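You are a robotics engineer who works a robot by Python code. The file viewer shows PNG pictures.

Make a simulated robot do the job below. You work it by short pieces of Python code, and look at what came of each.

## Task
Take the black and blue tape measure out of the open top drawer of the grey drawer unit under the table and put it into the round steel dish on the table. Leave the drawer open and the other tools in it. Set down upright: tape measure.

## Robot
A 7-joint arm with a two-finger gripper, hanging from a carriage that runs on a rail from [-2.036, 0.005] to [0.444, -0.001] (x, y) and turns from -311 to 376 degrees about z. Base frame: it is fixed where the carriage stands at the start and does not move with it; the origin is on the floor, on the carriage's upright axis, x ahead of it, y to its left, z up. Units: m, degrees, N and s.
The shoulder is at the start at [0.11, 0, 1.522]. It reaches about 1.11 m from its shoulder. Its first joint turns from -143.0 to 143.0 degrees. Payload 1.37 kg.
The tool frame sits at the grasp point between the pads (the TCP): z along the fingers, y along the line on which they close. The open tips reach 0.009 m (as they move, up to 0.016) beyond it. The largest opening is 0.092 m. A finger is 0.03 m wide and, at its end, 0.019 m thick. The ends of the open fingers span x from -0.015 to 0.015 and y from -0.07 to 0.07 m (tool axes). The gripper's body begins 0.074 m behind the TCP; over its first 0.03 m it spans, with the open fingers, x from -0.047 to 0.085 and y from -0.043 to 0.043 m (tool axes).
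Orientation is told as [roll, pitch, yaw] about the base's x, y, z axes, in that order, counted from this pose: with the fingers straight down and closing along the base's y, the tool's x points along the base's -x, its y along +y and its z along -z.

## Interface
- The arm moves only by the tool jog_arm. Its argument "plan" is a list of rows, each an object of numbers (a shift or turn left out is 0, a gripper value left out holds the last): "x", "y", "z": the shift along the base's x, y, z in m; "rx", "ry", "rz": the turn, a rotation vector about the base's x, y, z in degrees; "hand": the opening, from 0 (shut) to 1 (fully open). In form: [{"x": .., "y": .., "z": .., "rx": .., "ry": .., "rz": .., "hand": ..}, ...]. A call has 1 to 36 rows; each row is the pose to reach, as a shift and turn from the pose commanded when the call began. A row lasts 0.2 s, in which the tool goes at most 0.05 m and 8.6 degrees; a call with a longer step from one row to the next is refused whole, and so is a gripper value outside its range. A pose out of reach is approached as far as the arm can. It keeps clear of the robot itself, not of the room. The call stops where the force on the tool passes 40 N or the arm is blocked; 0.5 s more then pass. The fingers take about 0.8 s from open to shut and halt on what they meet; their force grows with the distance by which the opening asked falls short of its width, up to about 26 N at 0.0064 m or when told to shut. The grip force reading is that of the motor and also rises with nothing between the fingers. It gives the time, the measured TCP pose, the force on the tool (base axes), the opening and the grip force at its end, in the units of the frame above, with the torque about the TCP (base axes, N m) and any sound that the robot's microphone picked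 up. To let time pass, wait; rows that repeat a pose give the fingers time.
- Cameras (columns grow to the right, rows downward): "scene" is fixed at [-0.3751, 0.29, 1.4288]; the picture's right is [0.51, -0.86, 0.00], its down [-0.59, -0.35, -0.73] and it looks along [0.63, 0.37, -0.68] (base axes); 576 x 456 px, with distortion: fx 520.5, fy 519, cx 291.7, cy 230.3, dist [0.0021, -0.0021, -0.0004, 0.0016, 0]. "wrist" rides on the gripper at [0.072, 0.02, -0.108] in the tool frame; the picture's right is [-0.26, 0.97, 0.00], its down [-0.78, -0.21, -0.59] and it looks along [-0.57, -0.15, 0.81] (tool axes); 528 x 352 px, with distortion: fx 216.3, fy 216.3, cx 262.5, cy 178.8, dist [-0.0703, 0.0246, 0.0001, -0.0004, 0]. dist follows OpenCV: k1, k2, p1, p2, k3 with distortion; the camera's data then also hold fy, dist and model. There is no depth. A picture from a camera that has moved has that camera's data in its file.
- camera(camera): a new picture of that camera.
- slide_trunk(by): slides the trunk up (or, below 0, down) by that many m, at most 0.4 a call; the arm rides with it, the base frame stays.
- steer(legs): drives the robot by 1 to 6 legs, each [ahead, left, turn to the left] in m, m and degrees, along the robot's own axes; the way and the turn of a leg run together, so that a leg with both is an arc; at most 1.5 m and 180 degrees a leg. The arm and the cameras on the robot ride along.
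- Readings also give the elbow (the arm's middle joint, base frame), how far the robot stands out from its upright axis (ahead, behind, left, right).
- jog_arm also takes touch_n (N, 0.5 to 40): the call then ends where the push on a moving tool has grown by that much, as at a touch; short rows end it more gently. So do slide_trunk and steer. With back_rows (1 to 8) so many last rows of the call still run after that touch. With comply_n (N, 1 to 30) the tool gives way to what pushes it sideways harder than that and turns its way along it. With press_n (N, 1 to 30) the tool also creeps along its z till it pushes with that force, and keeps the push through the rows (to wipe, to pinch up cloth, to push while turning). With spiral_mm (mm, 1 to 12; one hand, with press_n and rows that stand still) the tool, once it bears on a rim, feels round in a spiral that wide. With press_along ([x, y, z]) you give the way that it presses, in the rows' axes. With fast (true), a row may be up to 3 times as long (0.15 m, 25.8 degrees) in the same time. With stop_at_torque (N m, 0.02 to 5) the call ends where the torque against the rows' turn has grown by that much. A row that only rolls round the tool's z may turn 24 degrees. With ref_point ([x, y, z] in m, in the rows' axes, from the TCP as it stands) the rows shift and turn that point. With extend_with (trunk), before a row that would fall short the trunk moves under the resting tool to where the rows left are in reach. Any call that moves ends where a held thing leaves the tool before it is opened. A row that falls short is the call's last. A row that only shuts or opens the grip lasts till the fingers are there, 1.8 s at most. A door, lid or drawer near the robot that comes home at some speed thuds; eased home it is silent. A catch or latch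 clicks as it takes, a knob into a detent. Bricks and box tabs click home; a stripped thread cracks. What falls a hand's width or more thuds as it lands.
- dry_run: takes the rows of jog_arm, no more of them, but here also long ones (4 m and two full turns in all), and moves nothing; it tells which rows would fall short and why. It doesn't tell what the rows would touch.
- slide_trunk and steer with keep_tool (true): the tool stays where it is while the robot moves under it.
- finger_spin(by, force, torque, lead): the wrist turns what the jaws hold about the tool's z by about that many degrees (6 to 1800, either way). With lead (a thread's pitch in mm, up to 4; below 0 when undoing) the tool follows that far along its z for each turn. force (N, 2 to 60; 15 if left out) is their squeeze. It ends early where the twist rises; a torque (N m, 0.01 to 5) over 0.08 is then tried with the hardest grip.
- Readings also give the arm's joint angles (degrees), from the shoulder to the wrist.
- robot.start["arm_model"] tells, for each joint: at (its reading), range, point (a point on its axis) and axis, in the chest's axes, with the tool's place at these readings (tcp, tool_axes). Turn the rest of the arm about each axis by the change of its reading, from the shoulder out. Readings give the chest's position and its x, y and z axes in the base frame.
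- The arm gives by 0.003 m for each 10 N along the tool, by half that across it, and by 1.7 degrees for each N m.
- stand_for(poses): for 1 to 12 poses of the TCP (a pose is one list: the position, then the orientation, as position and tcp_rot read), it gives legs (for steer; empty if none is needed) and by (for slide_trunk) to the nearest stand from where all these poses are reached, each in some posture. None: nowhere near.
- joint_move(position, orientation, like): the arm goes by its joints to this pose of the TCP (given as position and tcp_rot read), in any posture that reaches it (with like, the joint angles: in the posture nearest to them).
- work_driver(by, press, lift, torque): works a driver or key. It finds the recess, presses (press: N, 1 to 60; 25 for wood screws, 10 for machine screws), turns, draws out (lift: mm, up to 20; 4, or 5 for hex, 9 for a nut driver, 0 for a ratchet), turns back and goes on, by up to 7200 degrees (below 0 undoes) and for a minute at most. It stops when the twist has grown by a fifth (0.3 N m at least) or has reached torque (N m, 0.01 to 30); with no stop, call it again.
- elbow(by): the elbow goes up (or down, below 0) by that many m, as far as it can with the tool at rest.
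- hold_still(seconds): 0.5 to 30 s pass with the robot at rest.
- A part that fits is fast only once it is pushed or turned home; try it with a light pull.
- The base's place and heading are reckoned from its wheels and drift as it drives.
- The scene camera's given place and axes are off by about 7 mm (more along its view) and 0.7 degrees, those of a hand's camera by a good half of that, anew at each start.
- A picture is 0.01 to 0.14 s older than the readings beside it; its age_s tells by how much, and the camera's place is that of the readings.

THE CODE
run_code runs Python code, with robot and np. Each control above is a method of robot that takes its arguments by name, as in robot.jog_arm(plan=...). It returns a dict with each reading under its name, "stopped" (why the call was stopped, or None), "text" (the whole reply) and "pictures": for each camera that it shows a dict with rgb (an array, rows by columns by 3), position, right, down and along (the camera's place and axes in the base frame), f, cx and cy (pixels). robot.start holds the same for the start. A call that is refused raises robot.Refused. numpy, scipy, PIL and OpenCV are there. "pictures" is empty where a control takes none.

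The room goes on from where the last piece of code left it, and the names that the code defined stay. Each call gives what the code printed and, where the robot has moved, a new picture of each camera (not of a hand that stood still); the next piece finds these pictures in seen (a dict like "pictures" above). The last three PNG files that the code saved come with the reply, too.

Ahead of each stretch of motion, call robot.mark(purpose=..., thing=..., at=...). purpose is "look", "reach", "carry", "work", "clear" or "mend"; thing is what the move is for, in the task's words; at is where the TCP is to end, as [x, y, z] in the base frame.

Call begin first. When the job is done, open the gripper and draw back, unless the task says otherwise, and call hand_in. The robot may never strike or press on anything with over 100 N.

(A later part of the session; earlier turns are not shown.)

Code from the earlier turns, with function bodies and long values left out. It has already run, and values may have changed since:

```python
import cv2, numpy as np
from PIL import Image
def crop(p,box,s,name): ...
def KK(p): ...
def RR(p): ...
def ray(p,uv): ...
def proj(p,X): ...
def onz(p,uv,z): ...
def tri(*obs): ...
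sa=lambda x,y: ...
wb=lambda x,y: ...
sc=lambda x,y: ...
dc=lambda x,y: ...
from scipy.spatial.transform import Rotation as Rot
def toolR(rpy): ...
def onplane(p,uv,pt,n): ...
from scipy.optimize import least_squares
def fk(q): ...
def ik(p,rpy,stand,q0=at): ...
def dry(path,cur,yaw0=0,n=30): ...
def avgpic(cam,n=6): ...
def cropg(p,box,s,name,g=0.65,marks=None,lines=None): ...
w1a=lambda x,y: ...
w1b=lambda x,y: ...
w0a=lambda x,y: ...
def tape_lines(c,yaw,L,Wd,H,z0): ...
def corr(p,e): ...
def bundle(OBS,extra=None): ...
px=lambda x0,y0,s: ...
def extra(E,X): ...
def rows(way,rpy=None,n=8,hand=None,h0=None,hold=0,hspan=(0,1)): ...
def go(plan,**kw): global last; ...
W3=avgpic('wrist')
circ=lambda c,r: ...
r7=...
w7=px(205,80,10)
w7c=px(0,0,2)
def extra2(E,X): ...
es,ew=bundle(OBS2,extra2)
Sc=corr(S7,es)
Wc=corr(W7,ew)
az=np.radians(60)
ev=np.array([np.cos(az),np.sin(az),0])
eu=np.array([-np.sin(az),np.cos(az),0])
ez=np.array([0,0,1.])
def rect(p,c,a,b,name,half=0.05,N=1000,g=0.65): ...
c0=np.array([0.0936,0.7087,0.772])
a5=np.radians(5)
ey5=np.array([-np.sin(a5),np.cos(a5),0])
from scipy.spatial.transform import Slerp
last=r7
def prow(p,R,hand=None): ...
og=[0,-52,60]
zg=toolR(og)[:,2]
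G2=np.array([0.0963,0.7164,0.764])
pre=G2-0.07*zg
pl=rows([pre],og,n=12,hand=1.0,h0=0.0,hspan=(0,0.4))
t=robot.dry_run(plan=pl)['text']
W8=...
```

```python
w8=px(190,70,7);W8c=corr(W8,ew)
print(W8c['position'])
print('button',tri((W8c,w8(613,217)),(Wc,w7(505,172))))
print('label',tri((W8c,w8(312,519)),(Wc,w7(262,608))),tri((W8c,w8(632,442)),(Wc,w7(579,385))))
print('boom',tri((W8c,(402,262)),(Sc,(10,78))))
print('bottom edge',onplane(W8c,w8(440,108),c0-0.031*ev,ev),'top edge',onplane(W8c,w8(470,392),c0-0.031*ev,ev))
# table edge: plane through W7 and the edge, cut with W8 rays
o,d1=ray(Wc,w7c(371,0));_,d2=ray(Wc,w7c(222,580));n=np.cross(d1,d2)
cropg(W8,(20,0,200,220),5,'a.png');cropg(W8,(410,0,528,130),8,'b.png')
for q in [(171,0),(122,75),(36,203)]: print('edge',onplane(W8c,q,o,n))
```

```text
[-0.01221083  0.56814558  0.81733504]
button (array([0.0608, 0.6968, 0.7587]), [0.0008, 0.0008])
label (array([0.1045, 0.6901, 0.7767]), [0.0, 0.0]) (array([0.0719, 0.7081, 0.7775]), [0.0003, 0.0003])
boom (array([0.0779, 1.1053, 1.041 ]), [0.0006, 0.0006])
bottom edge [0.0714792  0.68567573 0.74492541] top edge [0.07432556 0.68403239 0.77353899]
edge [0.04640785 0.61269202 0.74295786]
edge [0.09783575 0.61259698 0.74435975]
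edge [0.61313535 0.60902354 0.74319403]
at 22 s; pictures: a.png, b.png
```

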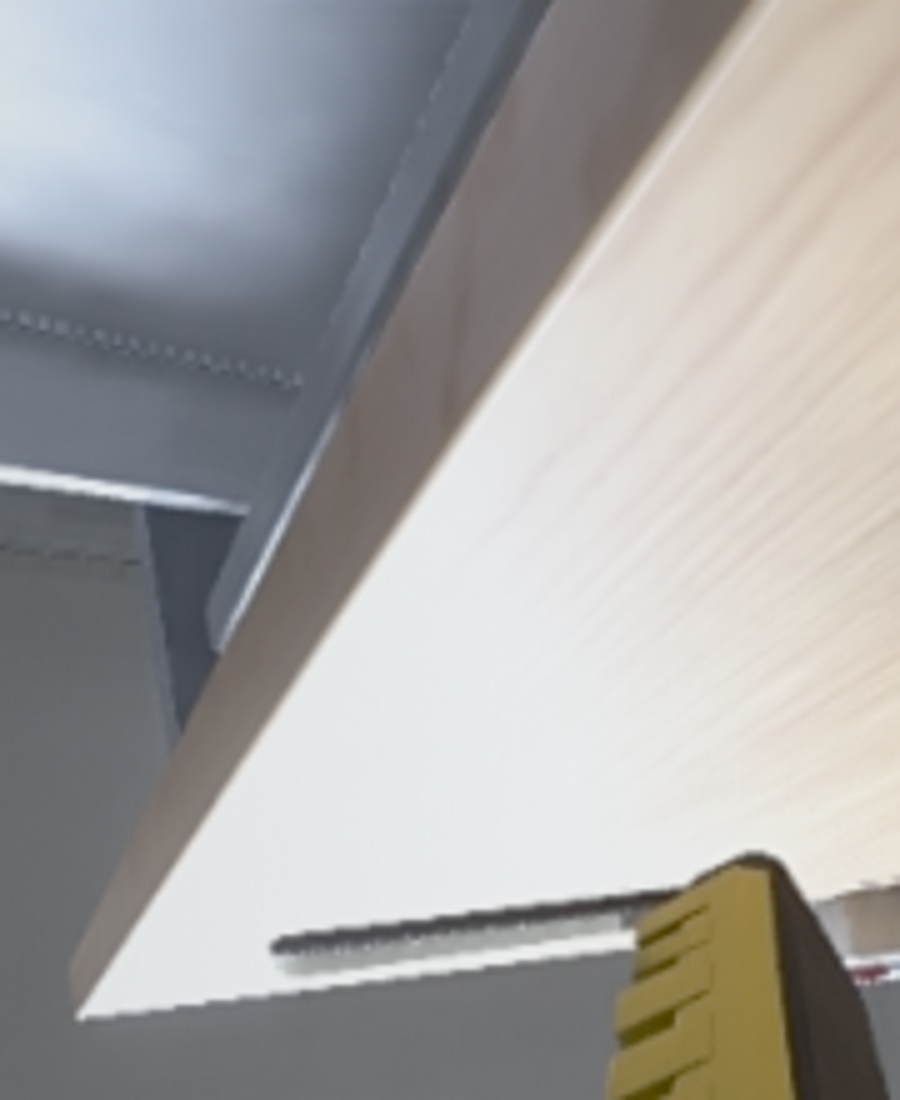

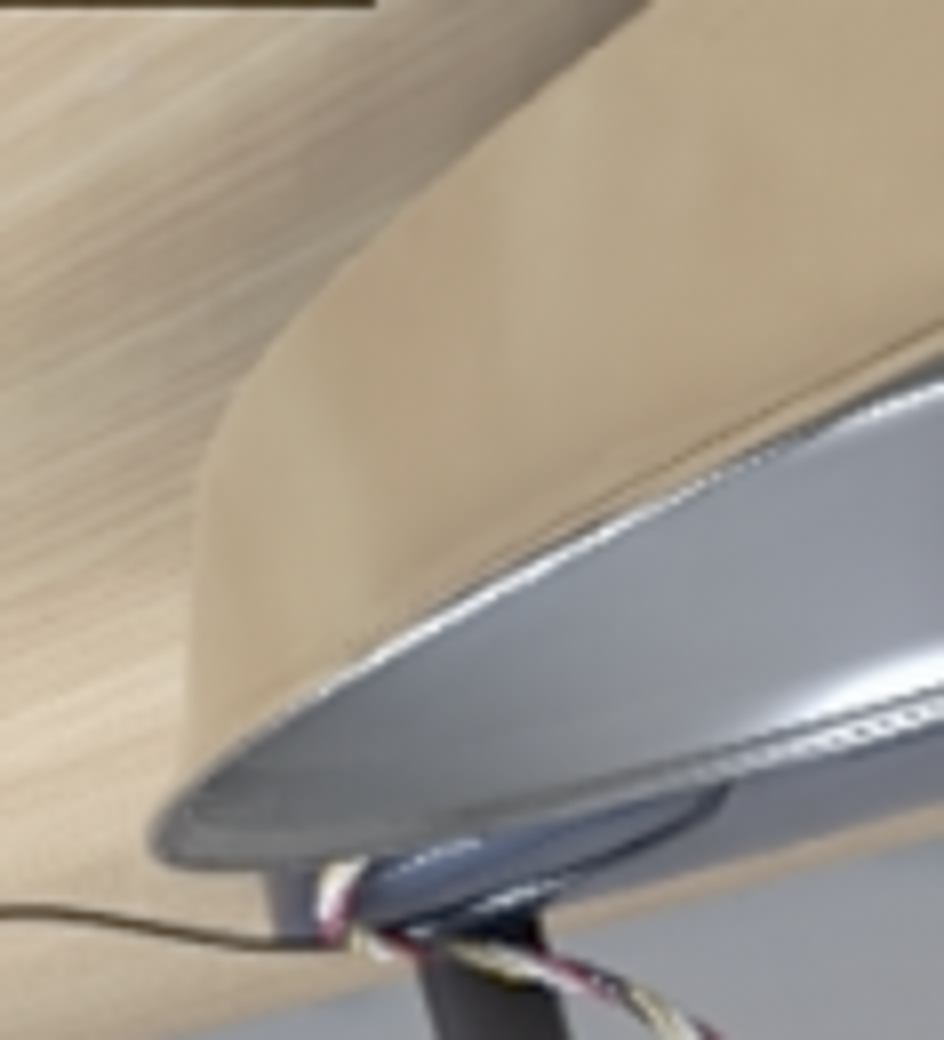

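```python
w8b=px(410,0,8)
rimobs=[(Sc,dc(*q)) for q in [(188,450),(550,157),(790,345),(430,642),(290,257),(700,190),(700,535),(250,595)]]+[(Wc,w7c(*q)) for q in [(688,10),(725,85),(800,116),(890,92),(980,8)]]+[(W8c,w8b(*q)) for q in [(150,845),(320,690),(600,530),(900,390),(400,852),(900,735)]]
def fr(v):
    a=np.linspace(0,2*np.pi,2000);Cc=np.c_[v[0]+v[3]*np.cos(a),v[1]+v[3]*np.sin(a),np.full_like(a,v[2])]
    return [np.min(np.linalg.norm(proj(p,Cc)-uv,axis=1)) for p,uv in rimobs]
s=least_squares(fr,[-0.097,0.768,0.778,0.076],x_scale=0.001,diff_step=1e-4);print('rim',s.x.round(4),np.round(s.fun,1));rim=s.x
G2=np.array([0.0958,0.7167,0.764])
robot.mark(purpose="mend",thing="black and blue tape measure",at=G2.tolist())
r9=go(rows([G2],og,n=7),touch_n=5)
W9=avgpic('wrist');cropg(W9,(110,70,410,290),4,'a.png')
if not r9['stopped'] and np.linalg.norm(np.array(r9['position'])-G2)<0.003:
    r10=go([dict(hand=0.85),dict(hand=0.72),dict(hand=0.6),dict(hand=0.0)])
    W10=avgpic('wrist');cropg(W10,(110,70,410,290),4,'b.png')
```

```text
rim [-0.0967  0.7604  0.7842  0.0748] [0.5 0.1 1.3 0.1 0.7 0.4 0.1 1.4 1.4 0.8 1.2 0.2 2.  1.9 0.8 0.6 1.1 0.3
 1.3]
time: 25.2
position: [0.0957, 0.7177, 0.7639]
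tcp_rot: [0.3, -52.2, 59.5]
force: [0.8, -0.2, -0.1]
wrist_torque: [0.01, -0.02, -0.01]
gripper_width: 0.0923
grip_force: 0.0
joint angles: [-39.1, 5.3, -21.2, 19.3, -67.3, -16.7, 34.5]
elbow: [-0.0357, 0.316, 0.9209]
joints allow a turn about the tool's z of: [130.0, -210.0]
trunk travel left (down, up): [-0.22, 0.361]
robot x, y, heading: [0.0031, -0.0016, 37.9]
stands out: [0.555, 0.14, 0.578, 0.109]
chest position: [-0.0001, -0.0004, 1.304]
chest axes: [[0.79, 0.6131, -0.0001], [-0.6131, 0.79, 0.0], [0.0001, 0.0001, 1.0]]
time: 26.7
position: [0.096, 0.7177, 0.764]
tcp_rot: [-0.3, -52.0, 59.9]
force: [-0.4, -0.7, 0.7]
mean force: [0.17, 0.16, 0.08]
wrist_torque: [0.03, 0.07, 0.03]
gripper_width: 0.072
grip_force: 23.7
joint angles: [-39.1, 5.4, -21.2, 19.2, -67.3, -16.8, 34.4]
elbow: [-0.0324, 0.322, 0.9168]
joints allow a turn about the tool's z of: [130.0, -210.0]
trunk travel left (down, up): [-0.22, 0.361]
robot x, y, heading: [0.0031, -0.0016, 37.9]
stands out: [0.554, 0.14, 0.564, 0.109]
chest position: [-0.0, -0.0003, 1.304]
chest axes: [[0.79, 0.6131, 0.0], [-0.6131, 0.79, 0.0], [0.0, 0.0, 1.0]]
at 27 s; pictures: scene, wrist, a.png, b.png
```

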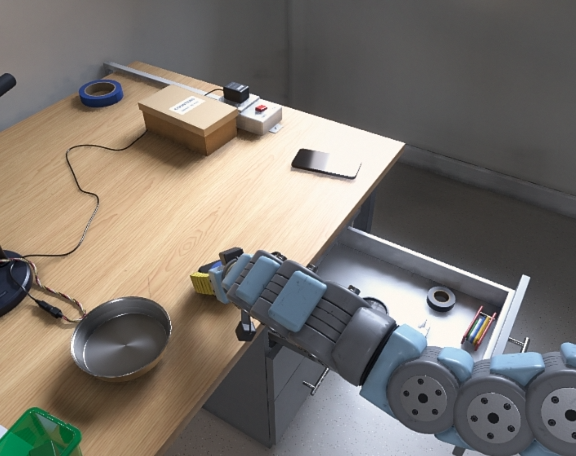

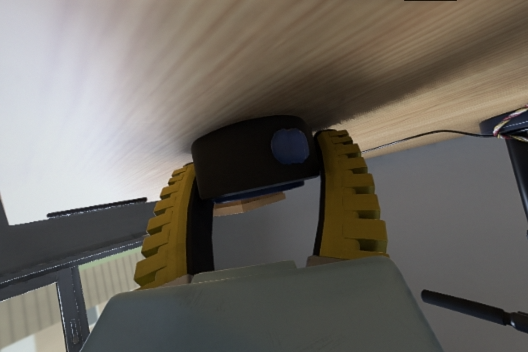

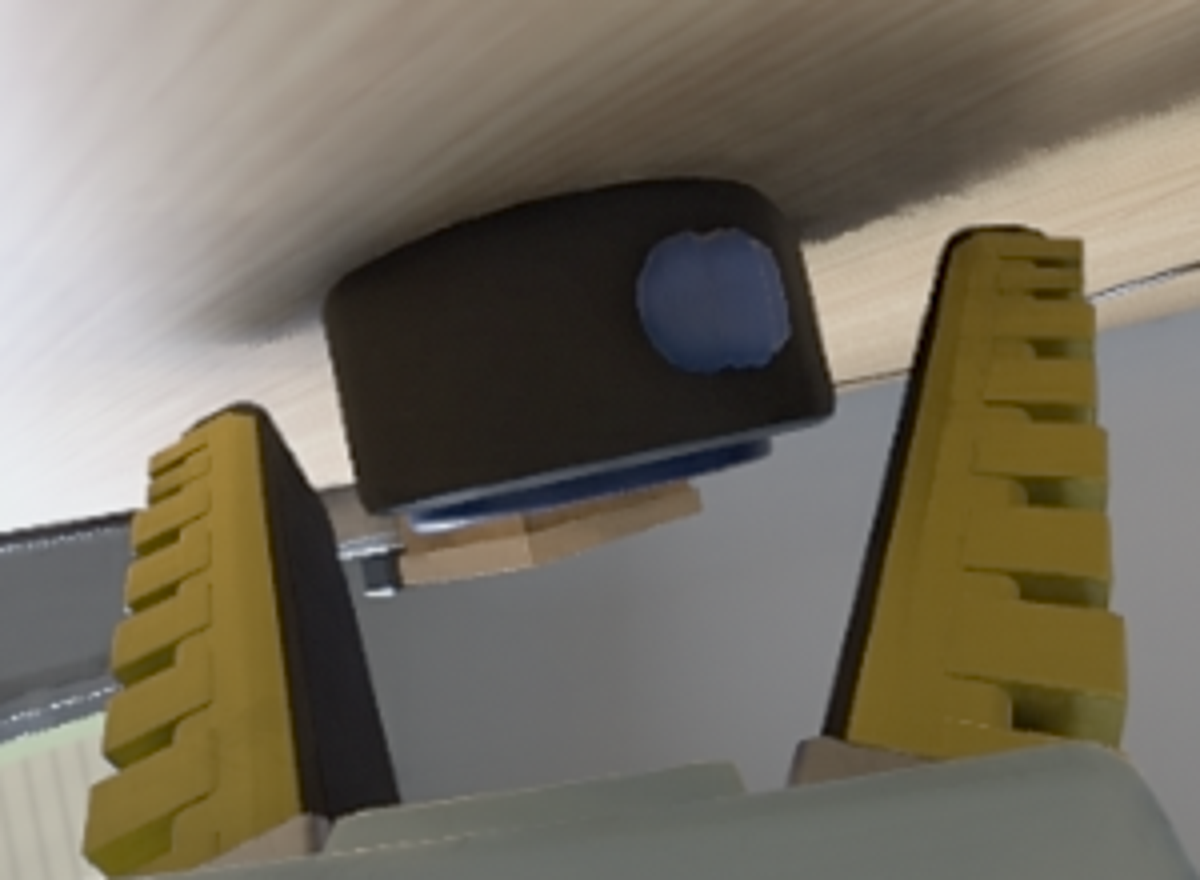

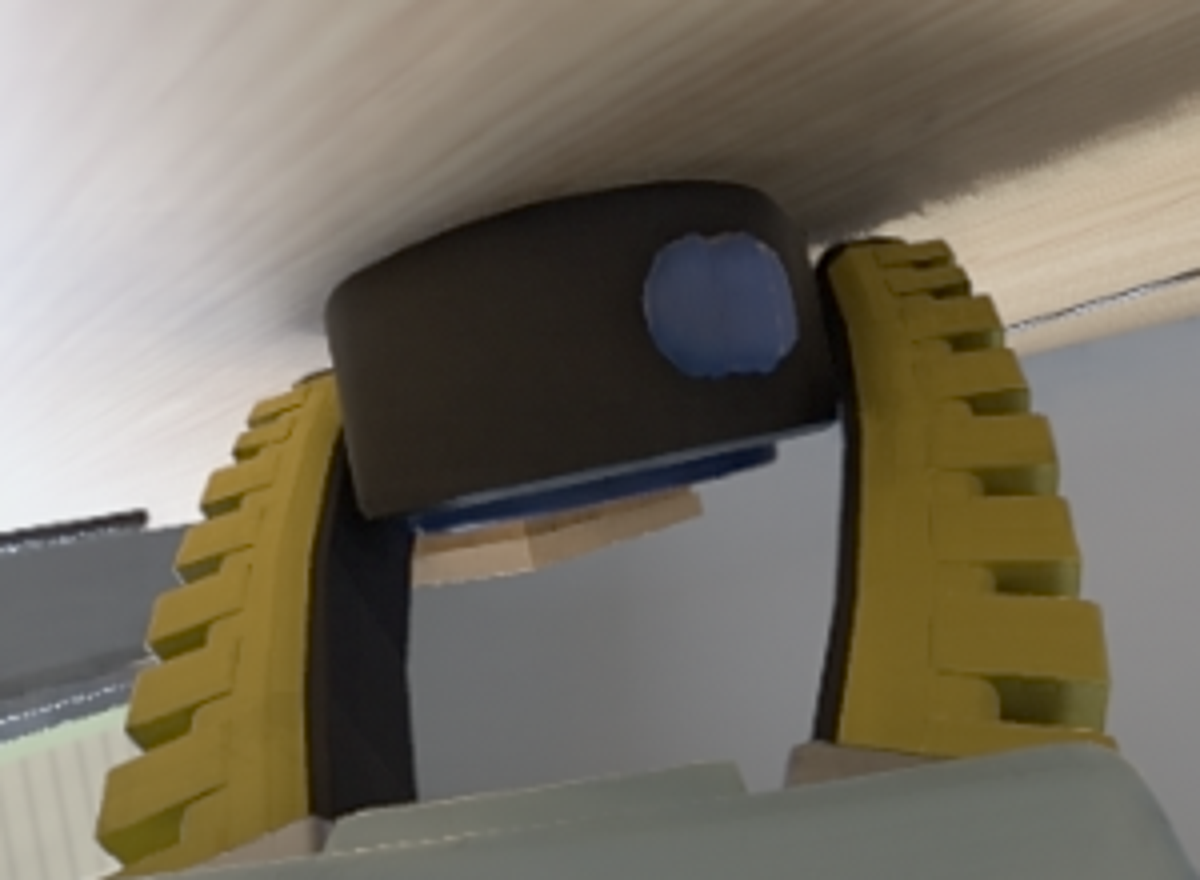

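```python
last=r10
Tg=np.array(r10['position']);Rg=toolR(r10['tcp_rot'])
of=[0,38,-30];Rf=toolR(of)
sl=Slerp([0,1],Rot.from_matrix([Rg,Rf]))
objp=np.array([Rg.T@(np.array([0.0936,0.7087,z])+u*eu+v*ev-Tg) for z in (0.741,0.777) for u,v in [(-.034,.034),(.037,.034),(-.03,-.015),(.03,-.028),(0,-.032)]])
handp=np.array([[x,y,z] for x in(-.015,.015) for y in(-.058,.058) for z in(0.012,)]+[[x,y,-.074] for x in(-.047,.047) for y in(-.043,.043)]+[[.085,y,-.1] for y in(0.005,.04)]+[[.1,y,-.12] for y in(0.005,.04)])
sm=lambda u:(lambda u:3*u*u-2*u**3)(np.clip(u,0,1))
mid=np.array([0.045,0.729,0.815]);N=26;pl=[]
for i in range(1,N+1):
    u=i/N
    p=Tg+np.r_[(mid-Tg)[:2]*sm((u-.25)/.75),0.034*sm(u/.3)+(mid[2]-Tg[2]-0.034)*sm((u-.2)/.8)]
    a=np.clip((u-.1)/.9,0,1);R=sl(0.3*a+0.7*sm(a)).as_matrix();pl.append(prow(p,R))
    A=np.r_[objp,handp]@R.T+p
    if i%3==0: print(i,A[:10,2].min().round(3),A[10:,2].min().round(3),np.min(np.hypot(np.maximum(np.hypot(A[:,0]-rim[0],A[:,1]-rim[1])-rim[3],0),np.maximum(A[:,2]-rim[2],0))).round(3))
t=robot.dry_run(plan=pl)['text'];print(t)
if 'every row' in t:
    robot.mark(purpose="mend",thing="black and blue tape measure",at=mid.tolist())
    r11=go(pl)
    W11=avgpic('wrist');S11=avgpic('scene');cropg(W11,(110,70,410,290),4,'a.png');cropg(S11,(130,180,290,320),7,'b.png')
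```

```text
3 0.752 0.756 0.069
6 0.765 0.769 0.069
9 0.763 0.769 0.071
12 0.76 0.769 0.068
15 0.762 0.775 0.07
18 0.768 0.779 0.074
21 0.778 0.786 0.061
24 0.787 0.793 0.045
every row is in reach
time: 32.4
position: [0.0454, 0.7291, 0.8156]
tcp_rot: [0.0, 37.9, -29.8]
force: [-0.4, -0.4, -2.6]
wrist_torque: [-0.01, -0.03, 0.01]
gripper_width: 0.072
grip_force: 23.7
joint angles: [-0.2, 12.4, -29.1, 12.1, -6.6, -30.1, 106.2]
elbow: [0.1436, 0.4293, 1.0165]
joints allow a turn about the tool's z of: [60.0, -280.0]
trunk travel left (down, up): [-0.22, 0.361]
robot x, y, heading: [0.0031, -0.0016, 37.9]
stands out: [0.598, 0.14, 0.587, 0.1]
chest position: [-0.0001, -0.0005, 1.304]
chest axes: [[0.79, 0.6131, -0.0002], [-0.6131, 0.79, -0.0001], [0.0001, 0.0002, 1.0]]
at 32 s; pictures: scene, wrist, a.png, b.png
```

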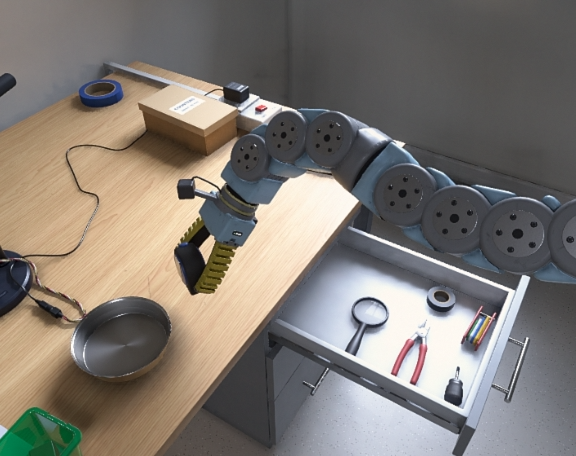

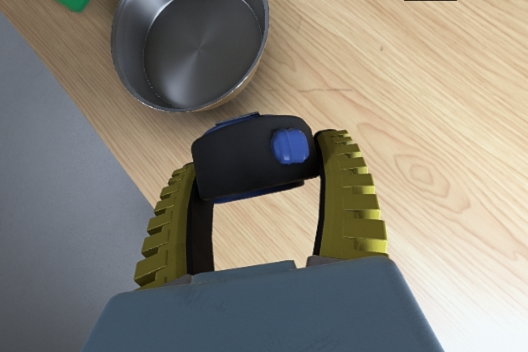

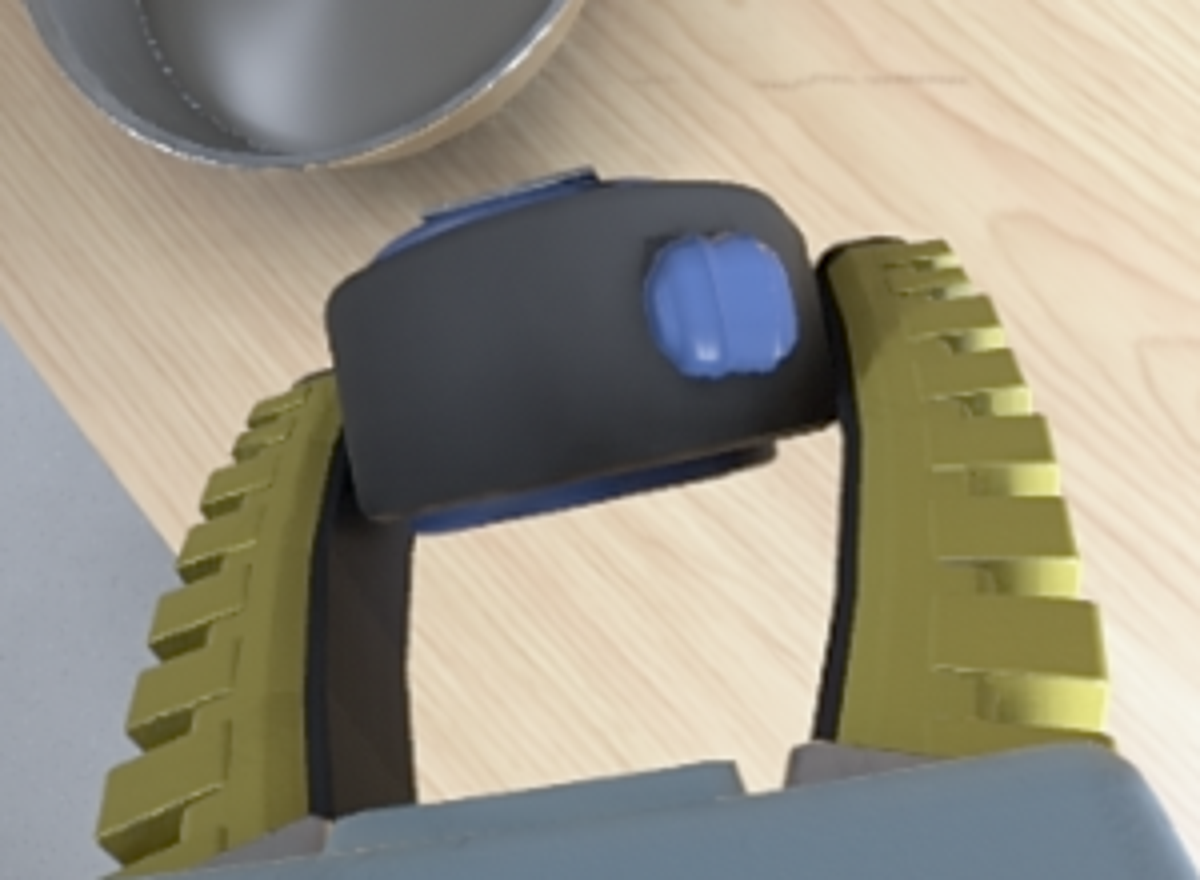

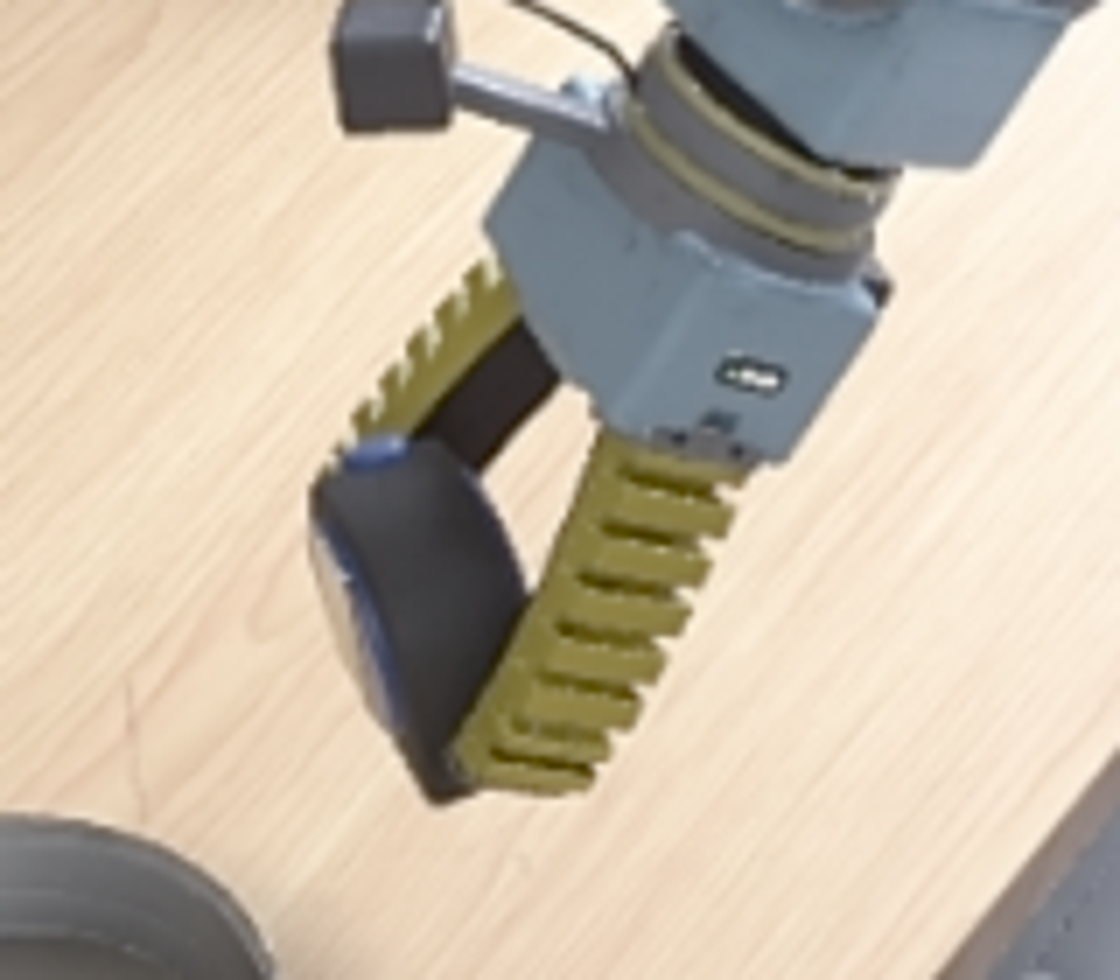

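```python
W11c=corr(W11,ew)
cropg(W11c,(100,0,280,125),6,'a.png',lines=[circ(rim[:3],rim[3]),circ([rim[0],rim[1],0.743],0.063)],marks=[[rim[0],rim[1],0.743]])
print(tri((W11c,(196,49)),(Sc,dc(515,452))),onz(W11c,(196,49),0.742))
```

```text
(array([-0.0984,  0.7594,  0.7558]), [0.0018, 0.0018]) [-0.10880323  0.75904766  0.742     ]
at 32 s; pictures: a.png
```

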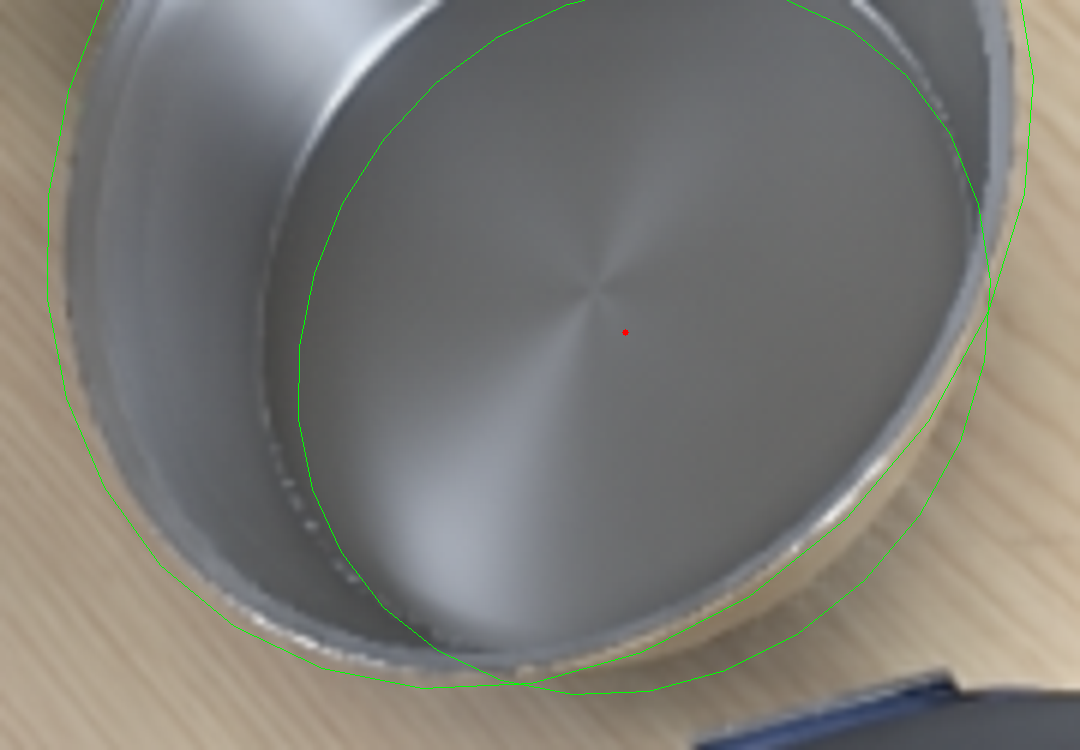

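```python
w11=px(100,0,6)
print('centre',tri((W11c,w11(596,290)),(Sc,dc(515,452))))
rimobs2=rimobs+[(W11c,w11(*q)) for q in [(115,5),(65,230),(110,470),(250,622),(450,675),(650,642),(850,512),(985,270),(1008,80)]]
def fr2(v,obs):
    return [np.hypot(*(onz(p,uv,v[2])[:2]-v[:2]))-v[3] for p,uv in obs]
for obs in (rimobs2[:13]+rimobs2[19:],rimobs2[8:13]+rimobs2[19:]):
    s=least_squares(fr2,rim,args=(obs,));print(s.x.round(4),np.abs(s.fun).max().round(4))
rim2=s.x
o,d=ray(W11c,w11(596,290));k=np.dot(rim2[:2]-o[:2],d[:2])/np.dot(d[:2],d[:2]);fl=o+k*d;print('floor centre',fl)
print('floor r',[np.linalg.norm(onz(W11c,w11(*q),fl[2])-fl).round(4) for q in [(430,5),(290,190),(263,400),(350,577),(860,5),(965,190)]])
Rf=toolR(of);xf=np.array([np.cos(np.radians(-30)),np.sin(np.radians(-30)),0])
for yo in (0.058,0.063):
  for off in (0,-0.008):
    Pf=fl+[0,0,0.025]+off*xf
    F=np.array([[x,sg*y,z] for x in(-.014,.014) for sg in(1,) for y,z in[(yo,0.006),(yo-.004,-.02),(yo-.008,-.04)]]+[[-.047,0,-.074]])@Rf.T+Pf
    print(yo,off,[(round(float(np.hypot(*(f[:2]-fl[:2]))),3),round(float(f[2]),3)) for f in F])
```

```text
centre (array([-0.0978,  0.7616,  0.754 ]), [0.0009, 0.0009])
[-0.0974  0.7614  0.783   0.0743] 0.0031
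[-0.0912  0.759   0.7885  0.0702] 0.0011
floor centre [-0.0910396   0.76003171  0.76124277]
floor r [np.float64(0.0605), np.float64(0.06), np.float64(0.0597), np.float64(0.0595), np.float64(0.0589), np.float64(0.0592)]
0.058 0 [(0.058, 0.773), (0.059, 0.793), (0.061, 0.809), (0.06, 0.79), (0.054, 0.811), (0.052, 0.826), (0.083, 0.816)]
0.058 -0.008 [(0.058, 0.773), (0.056, 0.793), (0.057, 0.809), (0.062, 0.79), (0.054, 0.811), (0.05, 0.826), (0.075, 0.816)]
0.063 0 [(0.063, 0.773), (0.063, 0.793), (0.066, 0.809), (0.065, 0.79), (0.059, 0.811), (0.057, 0.826), (0.083, 0.816)]
0.063 -0.008 [(0.063, 0.773), (0.061, 0.793), (0.062, 0.809), (0.067, 0.79), (0.059, 0.811), (0.055, 0.826), (0.075, 0.816)]
at 32 s; pictures: none, as the robot has not moved
```

```python
Pd=np.array([-0.0965,0.7612,0.78])
pl=rows([[0.015,0.736,0.832],[-0.07,0.755,0.833],[-0.09,0.7598,0.826],[Pd[0],Pd[1],0.812],[Pd[0],Pd[1],0.802]],of,n=16)
t=robot.dry_run(plan=pl)['text'];print(t)
if 'every row' in t:
    robot.mark(purpose="carry",thing="black and blue tape measure",at=Pd.tolist())
    r12=go(pl)
    W12=avgpic('wrist');S12=avgpic('scene');cropg(corr(W12,ew),(110,20,410,290),4,'a.png',lines=[circ([Pd[0],Pd[1],0.785],0.073)]);cropg(S12,(40,240,200,400),7,'b.png')
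```

```text
every row is in reach
time: 36.0
position: [-0.0959, 0.7606, 0.801]
tcp_rot: [0.3, 38.1, -29.8]
force: [-0.4, -0.4, -2.6]
wrist_torque: [0.02, -0.01, 0.04]
gripper_width: 0.072
grip_force: 23.5
joint angles: [-13.6, 17.3, -26.6, 5.9, 2.0, -22.1, 121.3]
elbow: [0.0902, 0.4651, 1.0366]
joints allow a turn about the tool's z of: [50.0, -290.0]
trunk travel left (down, up): [-0.22, 0.361]
robot x, y, heading: [0.0031, -0.0016, 37.9]
stands out: [0.508, 0.14, 0.699, 0.1]
chest position: [0.0001, -0.0004, 1.3044]
chest axes: [[0.79, 0.6131, 0.0], [-0.6131, 0.79, -0.0001], [-0.0001, 0.0001, 1.0]]
at 36 s; pictures: scene, wrist, a.png, b.png
```

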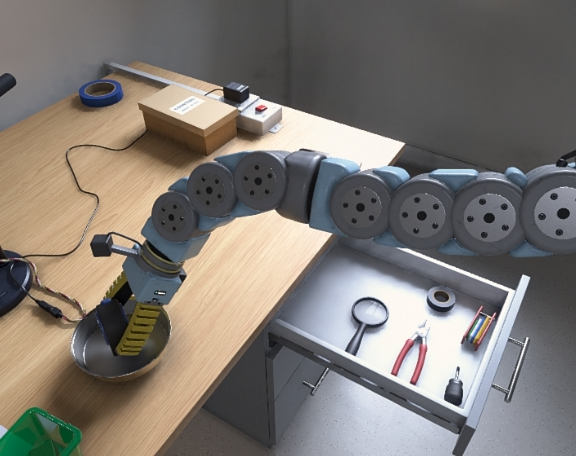

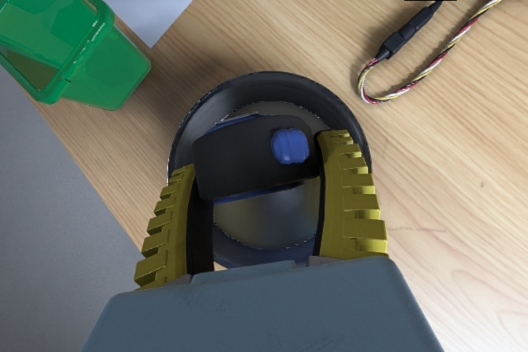

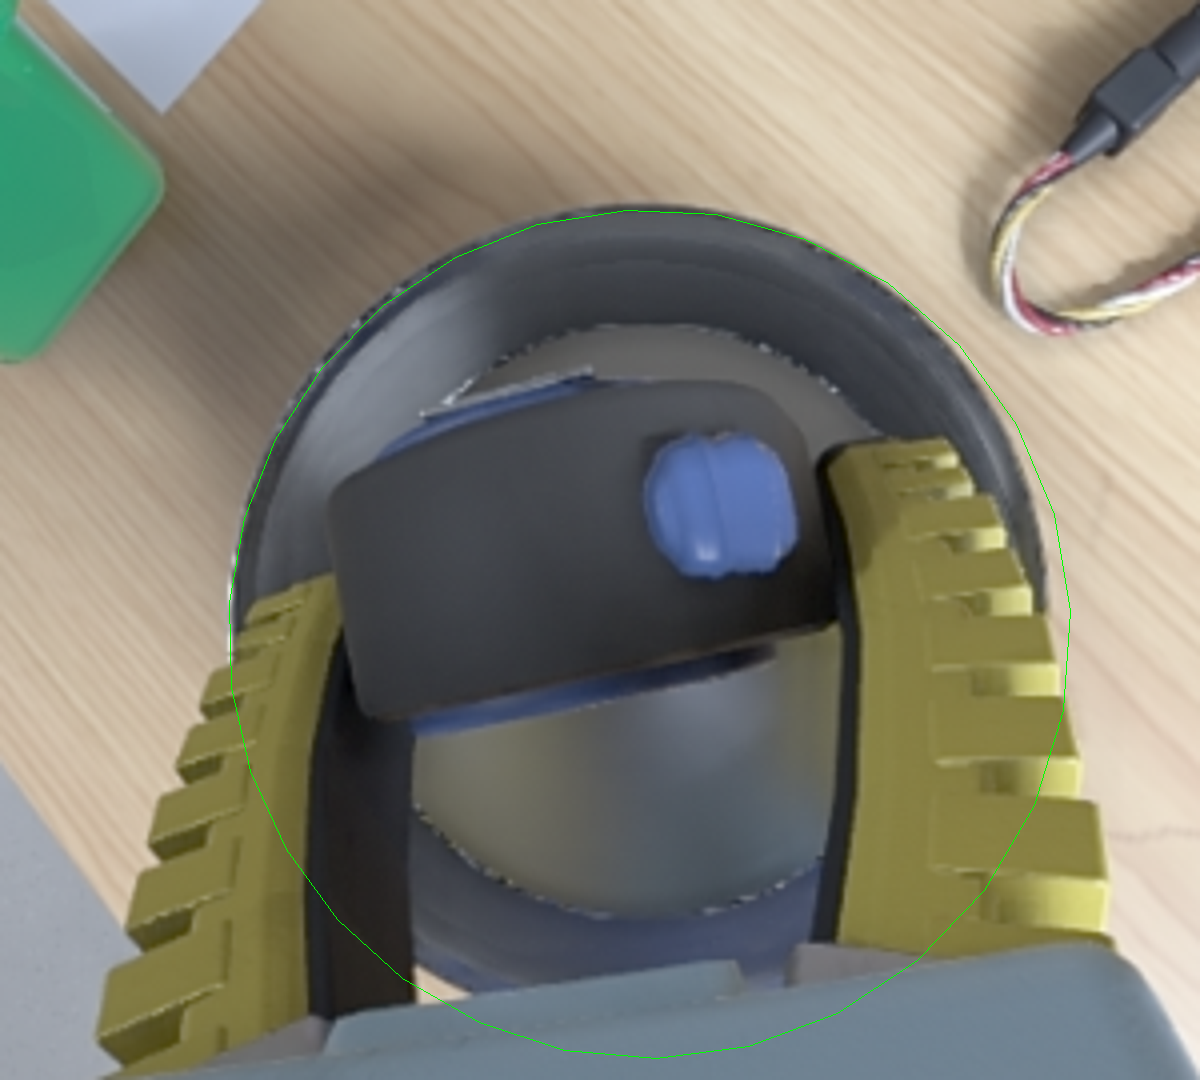

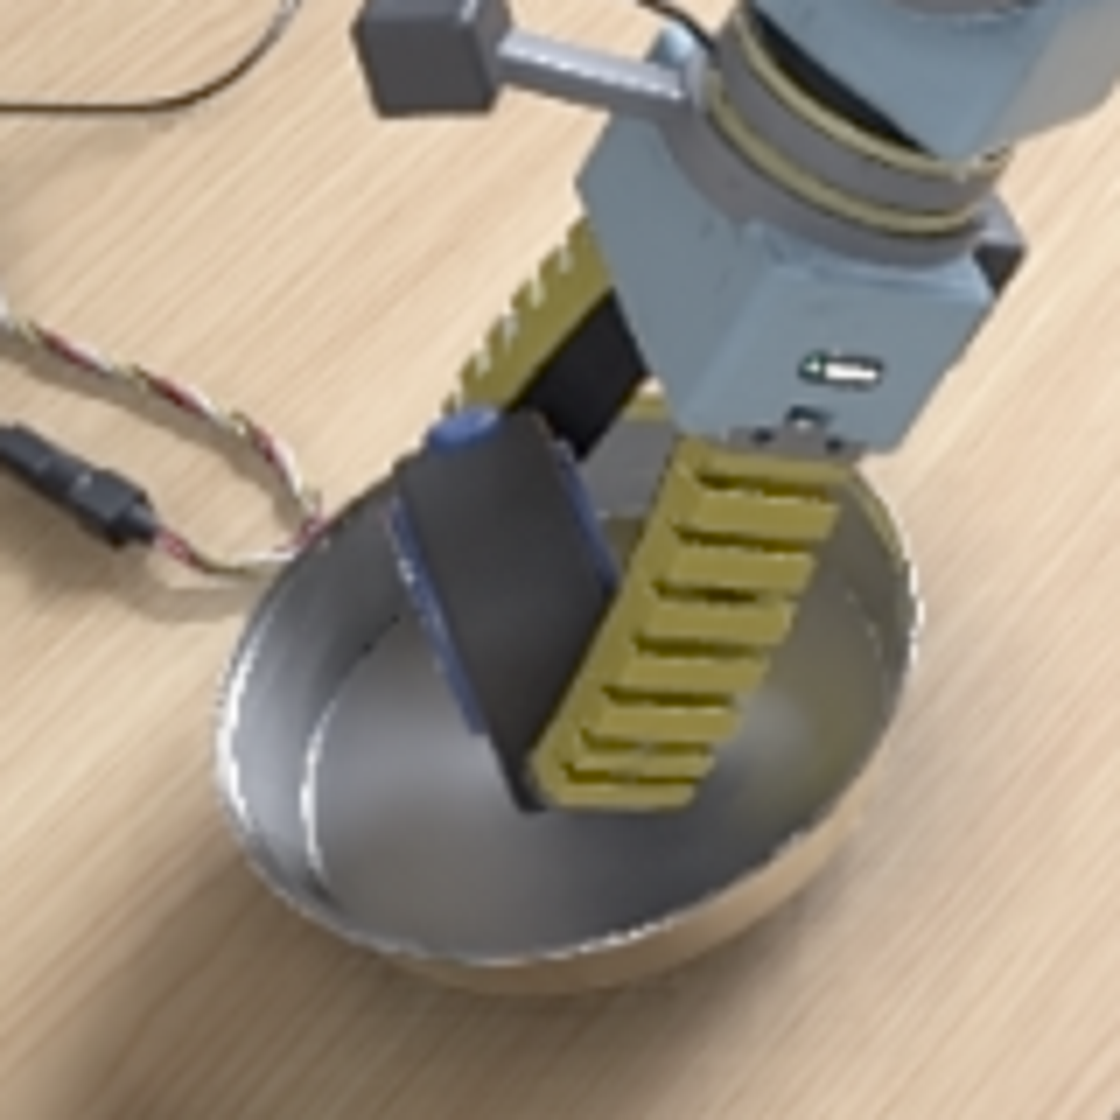

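```python
robot.mark(purpose="carry",thing="black and blue tape measure",at=[-0.098,0.7605,0.779])
zs=np.r_[0.004,0.008,0.012,np.arange(0.0135,0.035,0.0015)]
r13=go([dict(x=-0.002*min(1,z/0.008),z=-float(z)) for z in zs],touch_n=2.5)
W13=avgpic('wrist');S13=avgpic('scene');cropg(W13,(110,20,410,290),4,'a.png');cropg(S13,(40,240,200,400),7,'b.png')
```

```text
time: 38.8
position: [-0.0988, 0.7604, 0.7805]
tcp_rot: [0.3, 38.1, -29.9]
force: [0.4, 0.3, -2.6]
wrist_torque: [-0.02, 0.0, 0.02]
gripper_width: 0.072
grip_force: 24.0
joint angles: [-15.6, 17.7, -24.9, 4.9, 4.9, -20.6, 120.0]
elbow: [0.0905, 0.4665, 1.0297]
joints allow a turn about the tool's z of: [50.0, -290.0]
trunk travel left (down, up): [-0.222, 0.359]
robot x, y, heading: [0.0031, -0.0016, 37.9]
stands out: [0.506, 0.14, 0.7, 0.1]
chest position: [-0.0, -0.0005, 1.3044]
chest axes: [[0.79, 0.6131, -0.0001], [-0.6131, 0.79, -0.0002], [0.0, 0.0002, 1.0]]
stopped in row 12: the force on the tool changed by as much as was asked; the commanded pose now lies on the row's line, as far along as the tool got
at 39 s; pictures: scene, wrist, a.png, b.png
```

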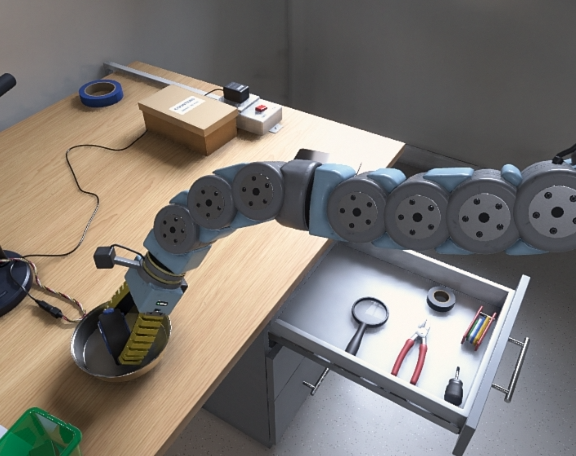

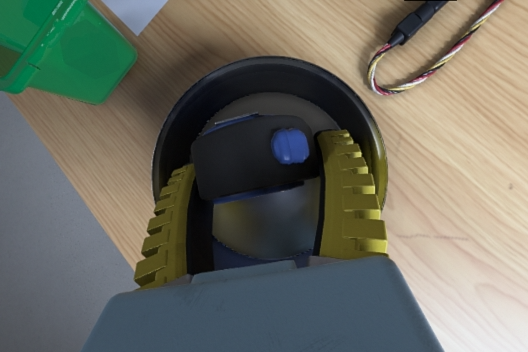

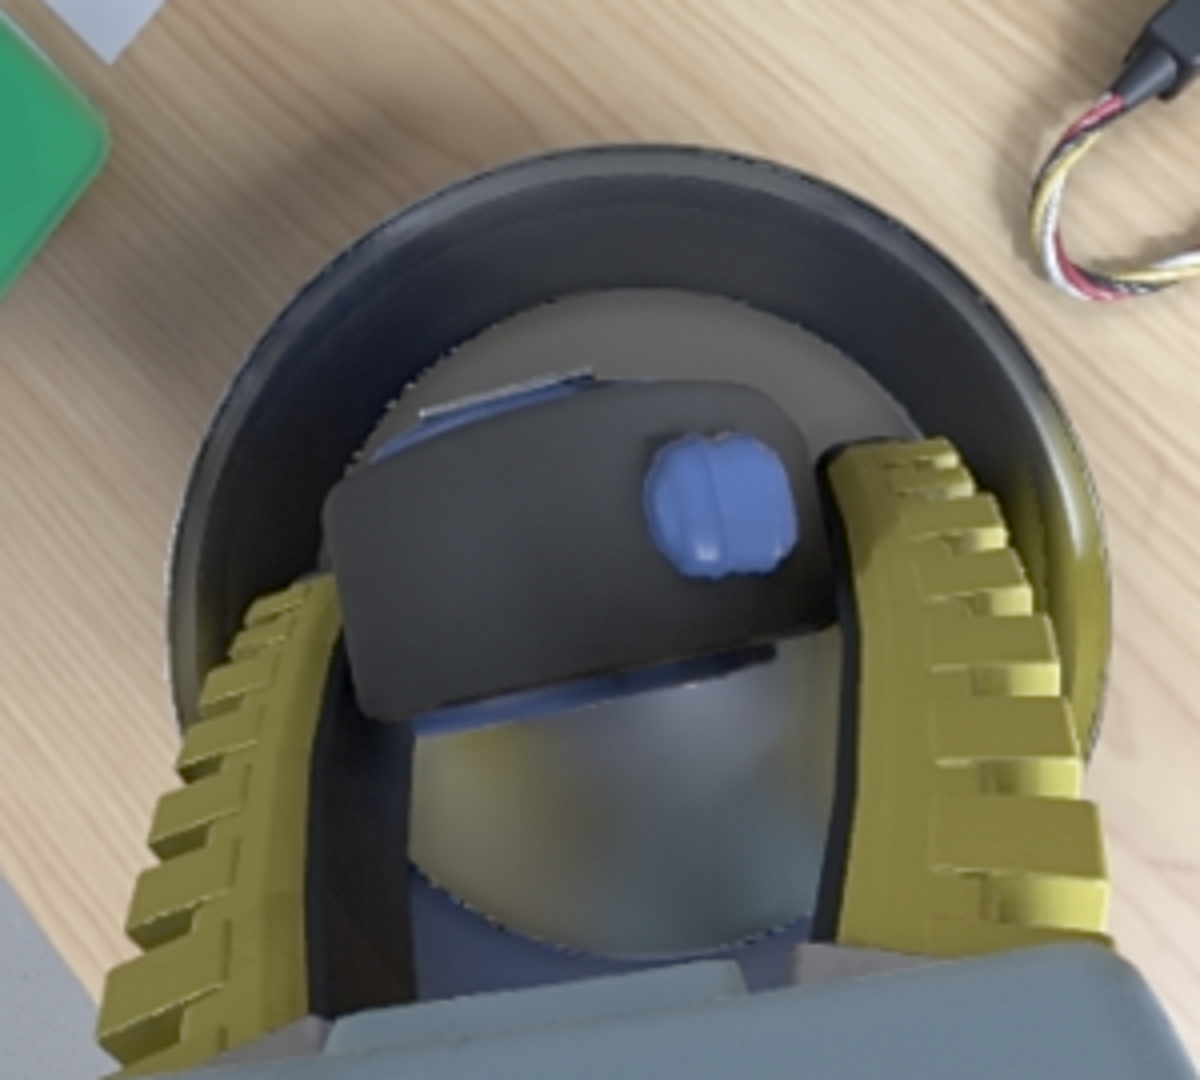

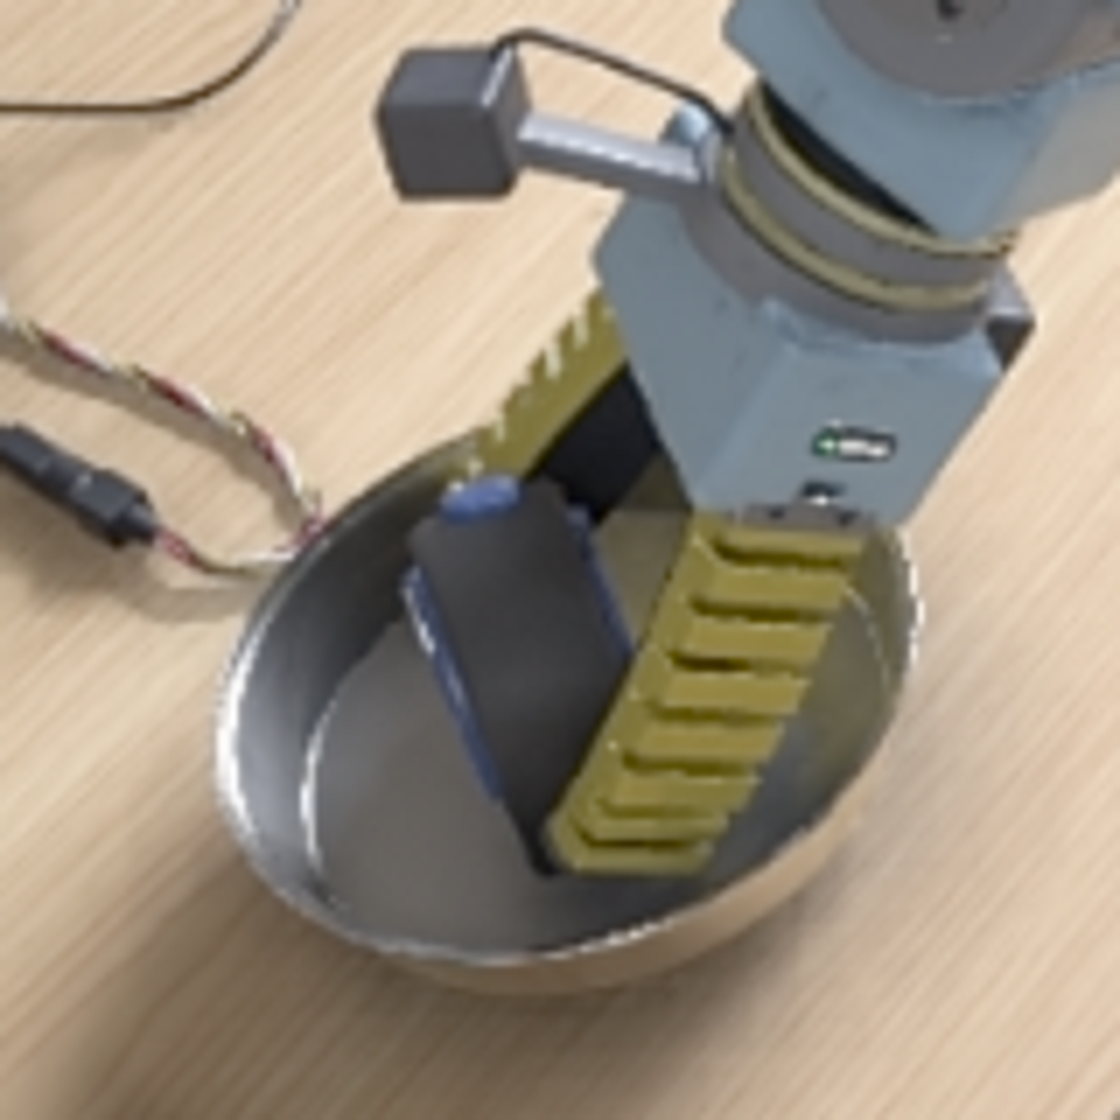

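```python
robot.mark(purpose="clear",thing="black and blue tape measure",at=[-0.0988,0.7604,0.779])
r14=go([dict(z=-0.0008),dict(z=-0.0014),dict(z=-0.0014,hand=0.88)])
W14=avgpic('wrist');S14=avgpic('scene');cropg(W14,(110,20,410,290),4,'a.png');cropg(S14,(40,240,200,400),7,'b.png')
```

```text
time: 39.8
position: [-0.0988, 0.7606, 0.779]
tcp_rot: [0.1, 38.2, -29.9]
force: [0.7, 0.3, -0.2]
wrist_torque: [0.0, -0.01, 0.01]
gripper_width: 0.0814
grip_force: 0.8
joint angles: [-15.8, 17.8, -24.8, 4.8, 5.3, -20.5, 119.8]
elbow: [0.0929, 0.4698, 1.0274]
joints allow a turn about the tool's z of: [50.0, -290.0]
trunk travel left (down, up): [-0.222, 0.359]
robot x, y, heading: [0.0031, -0.0016, 37.9]
stands out: [0.507, 0.14, 0.702, 0.1]
chest position: [-0.0, -0.0004, 1.3044]
chest axes: [[0.79, 0.6131, -0.0001], [-0.6131, 0.79, -0.0001], [0.0, 0.0001, 1.0]]
at 40 s; pictures: scene, wrist, a.png, b.png
```

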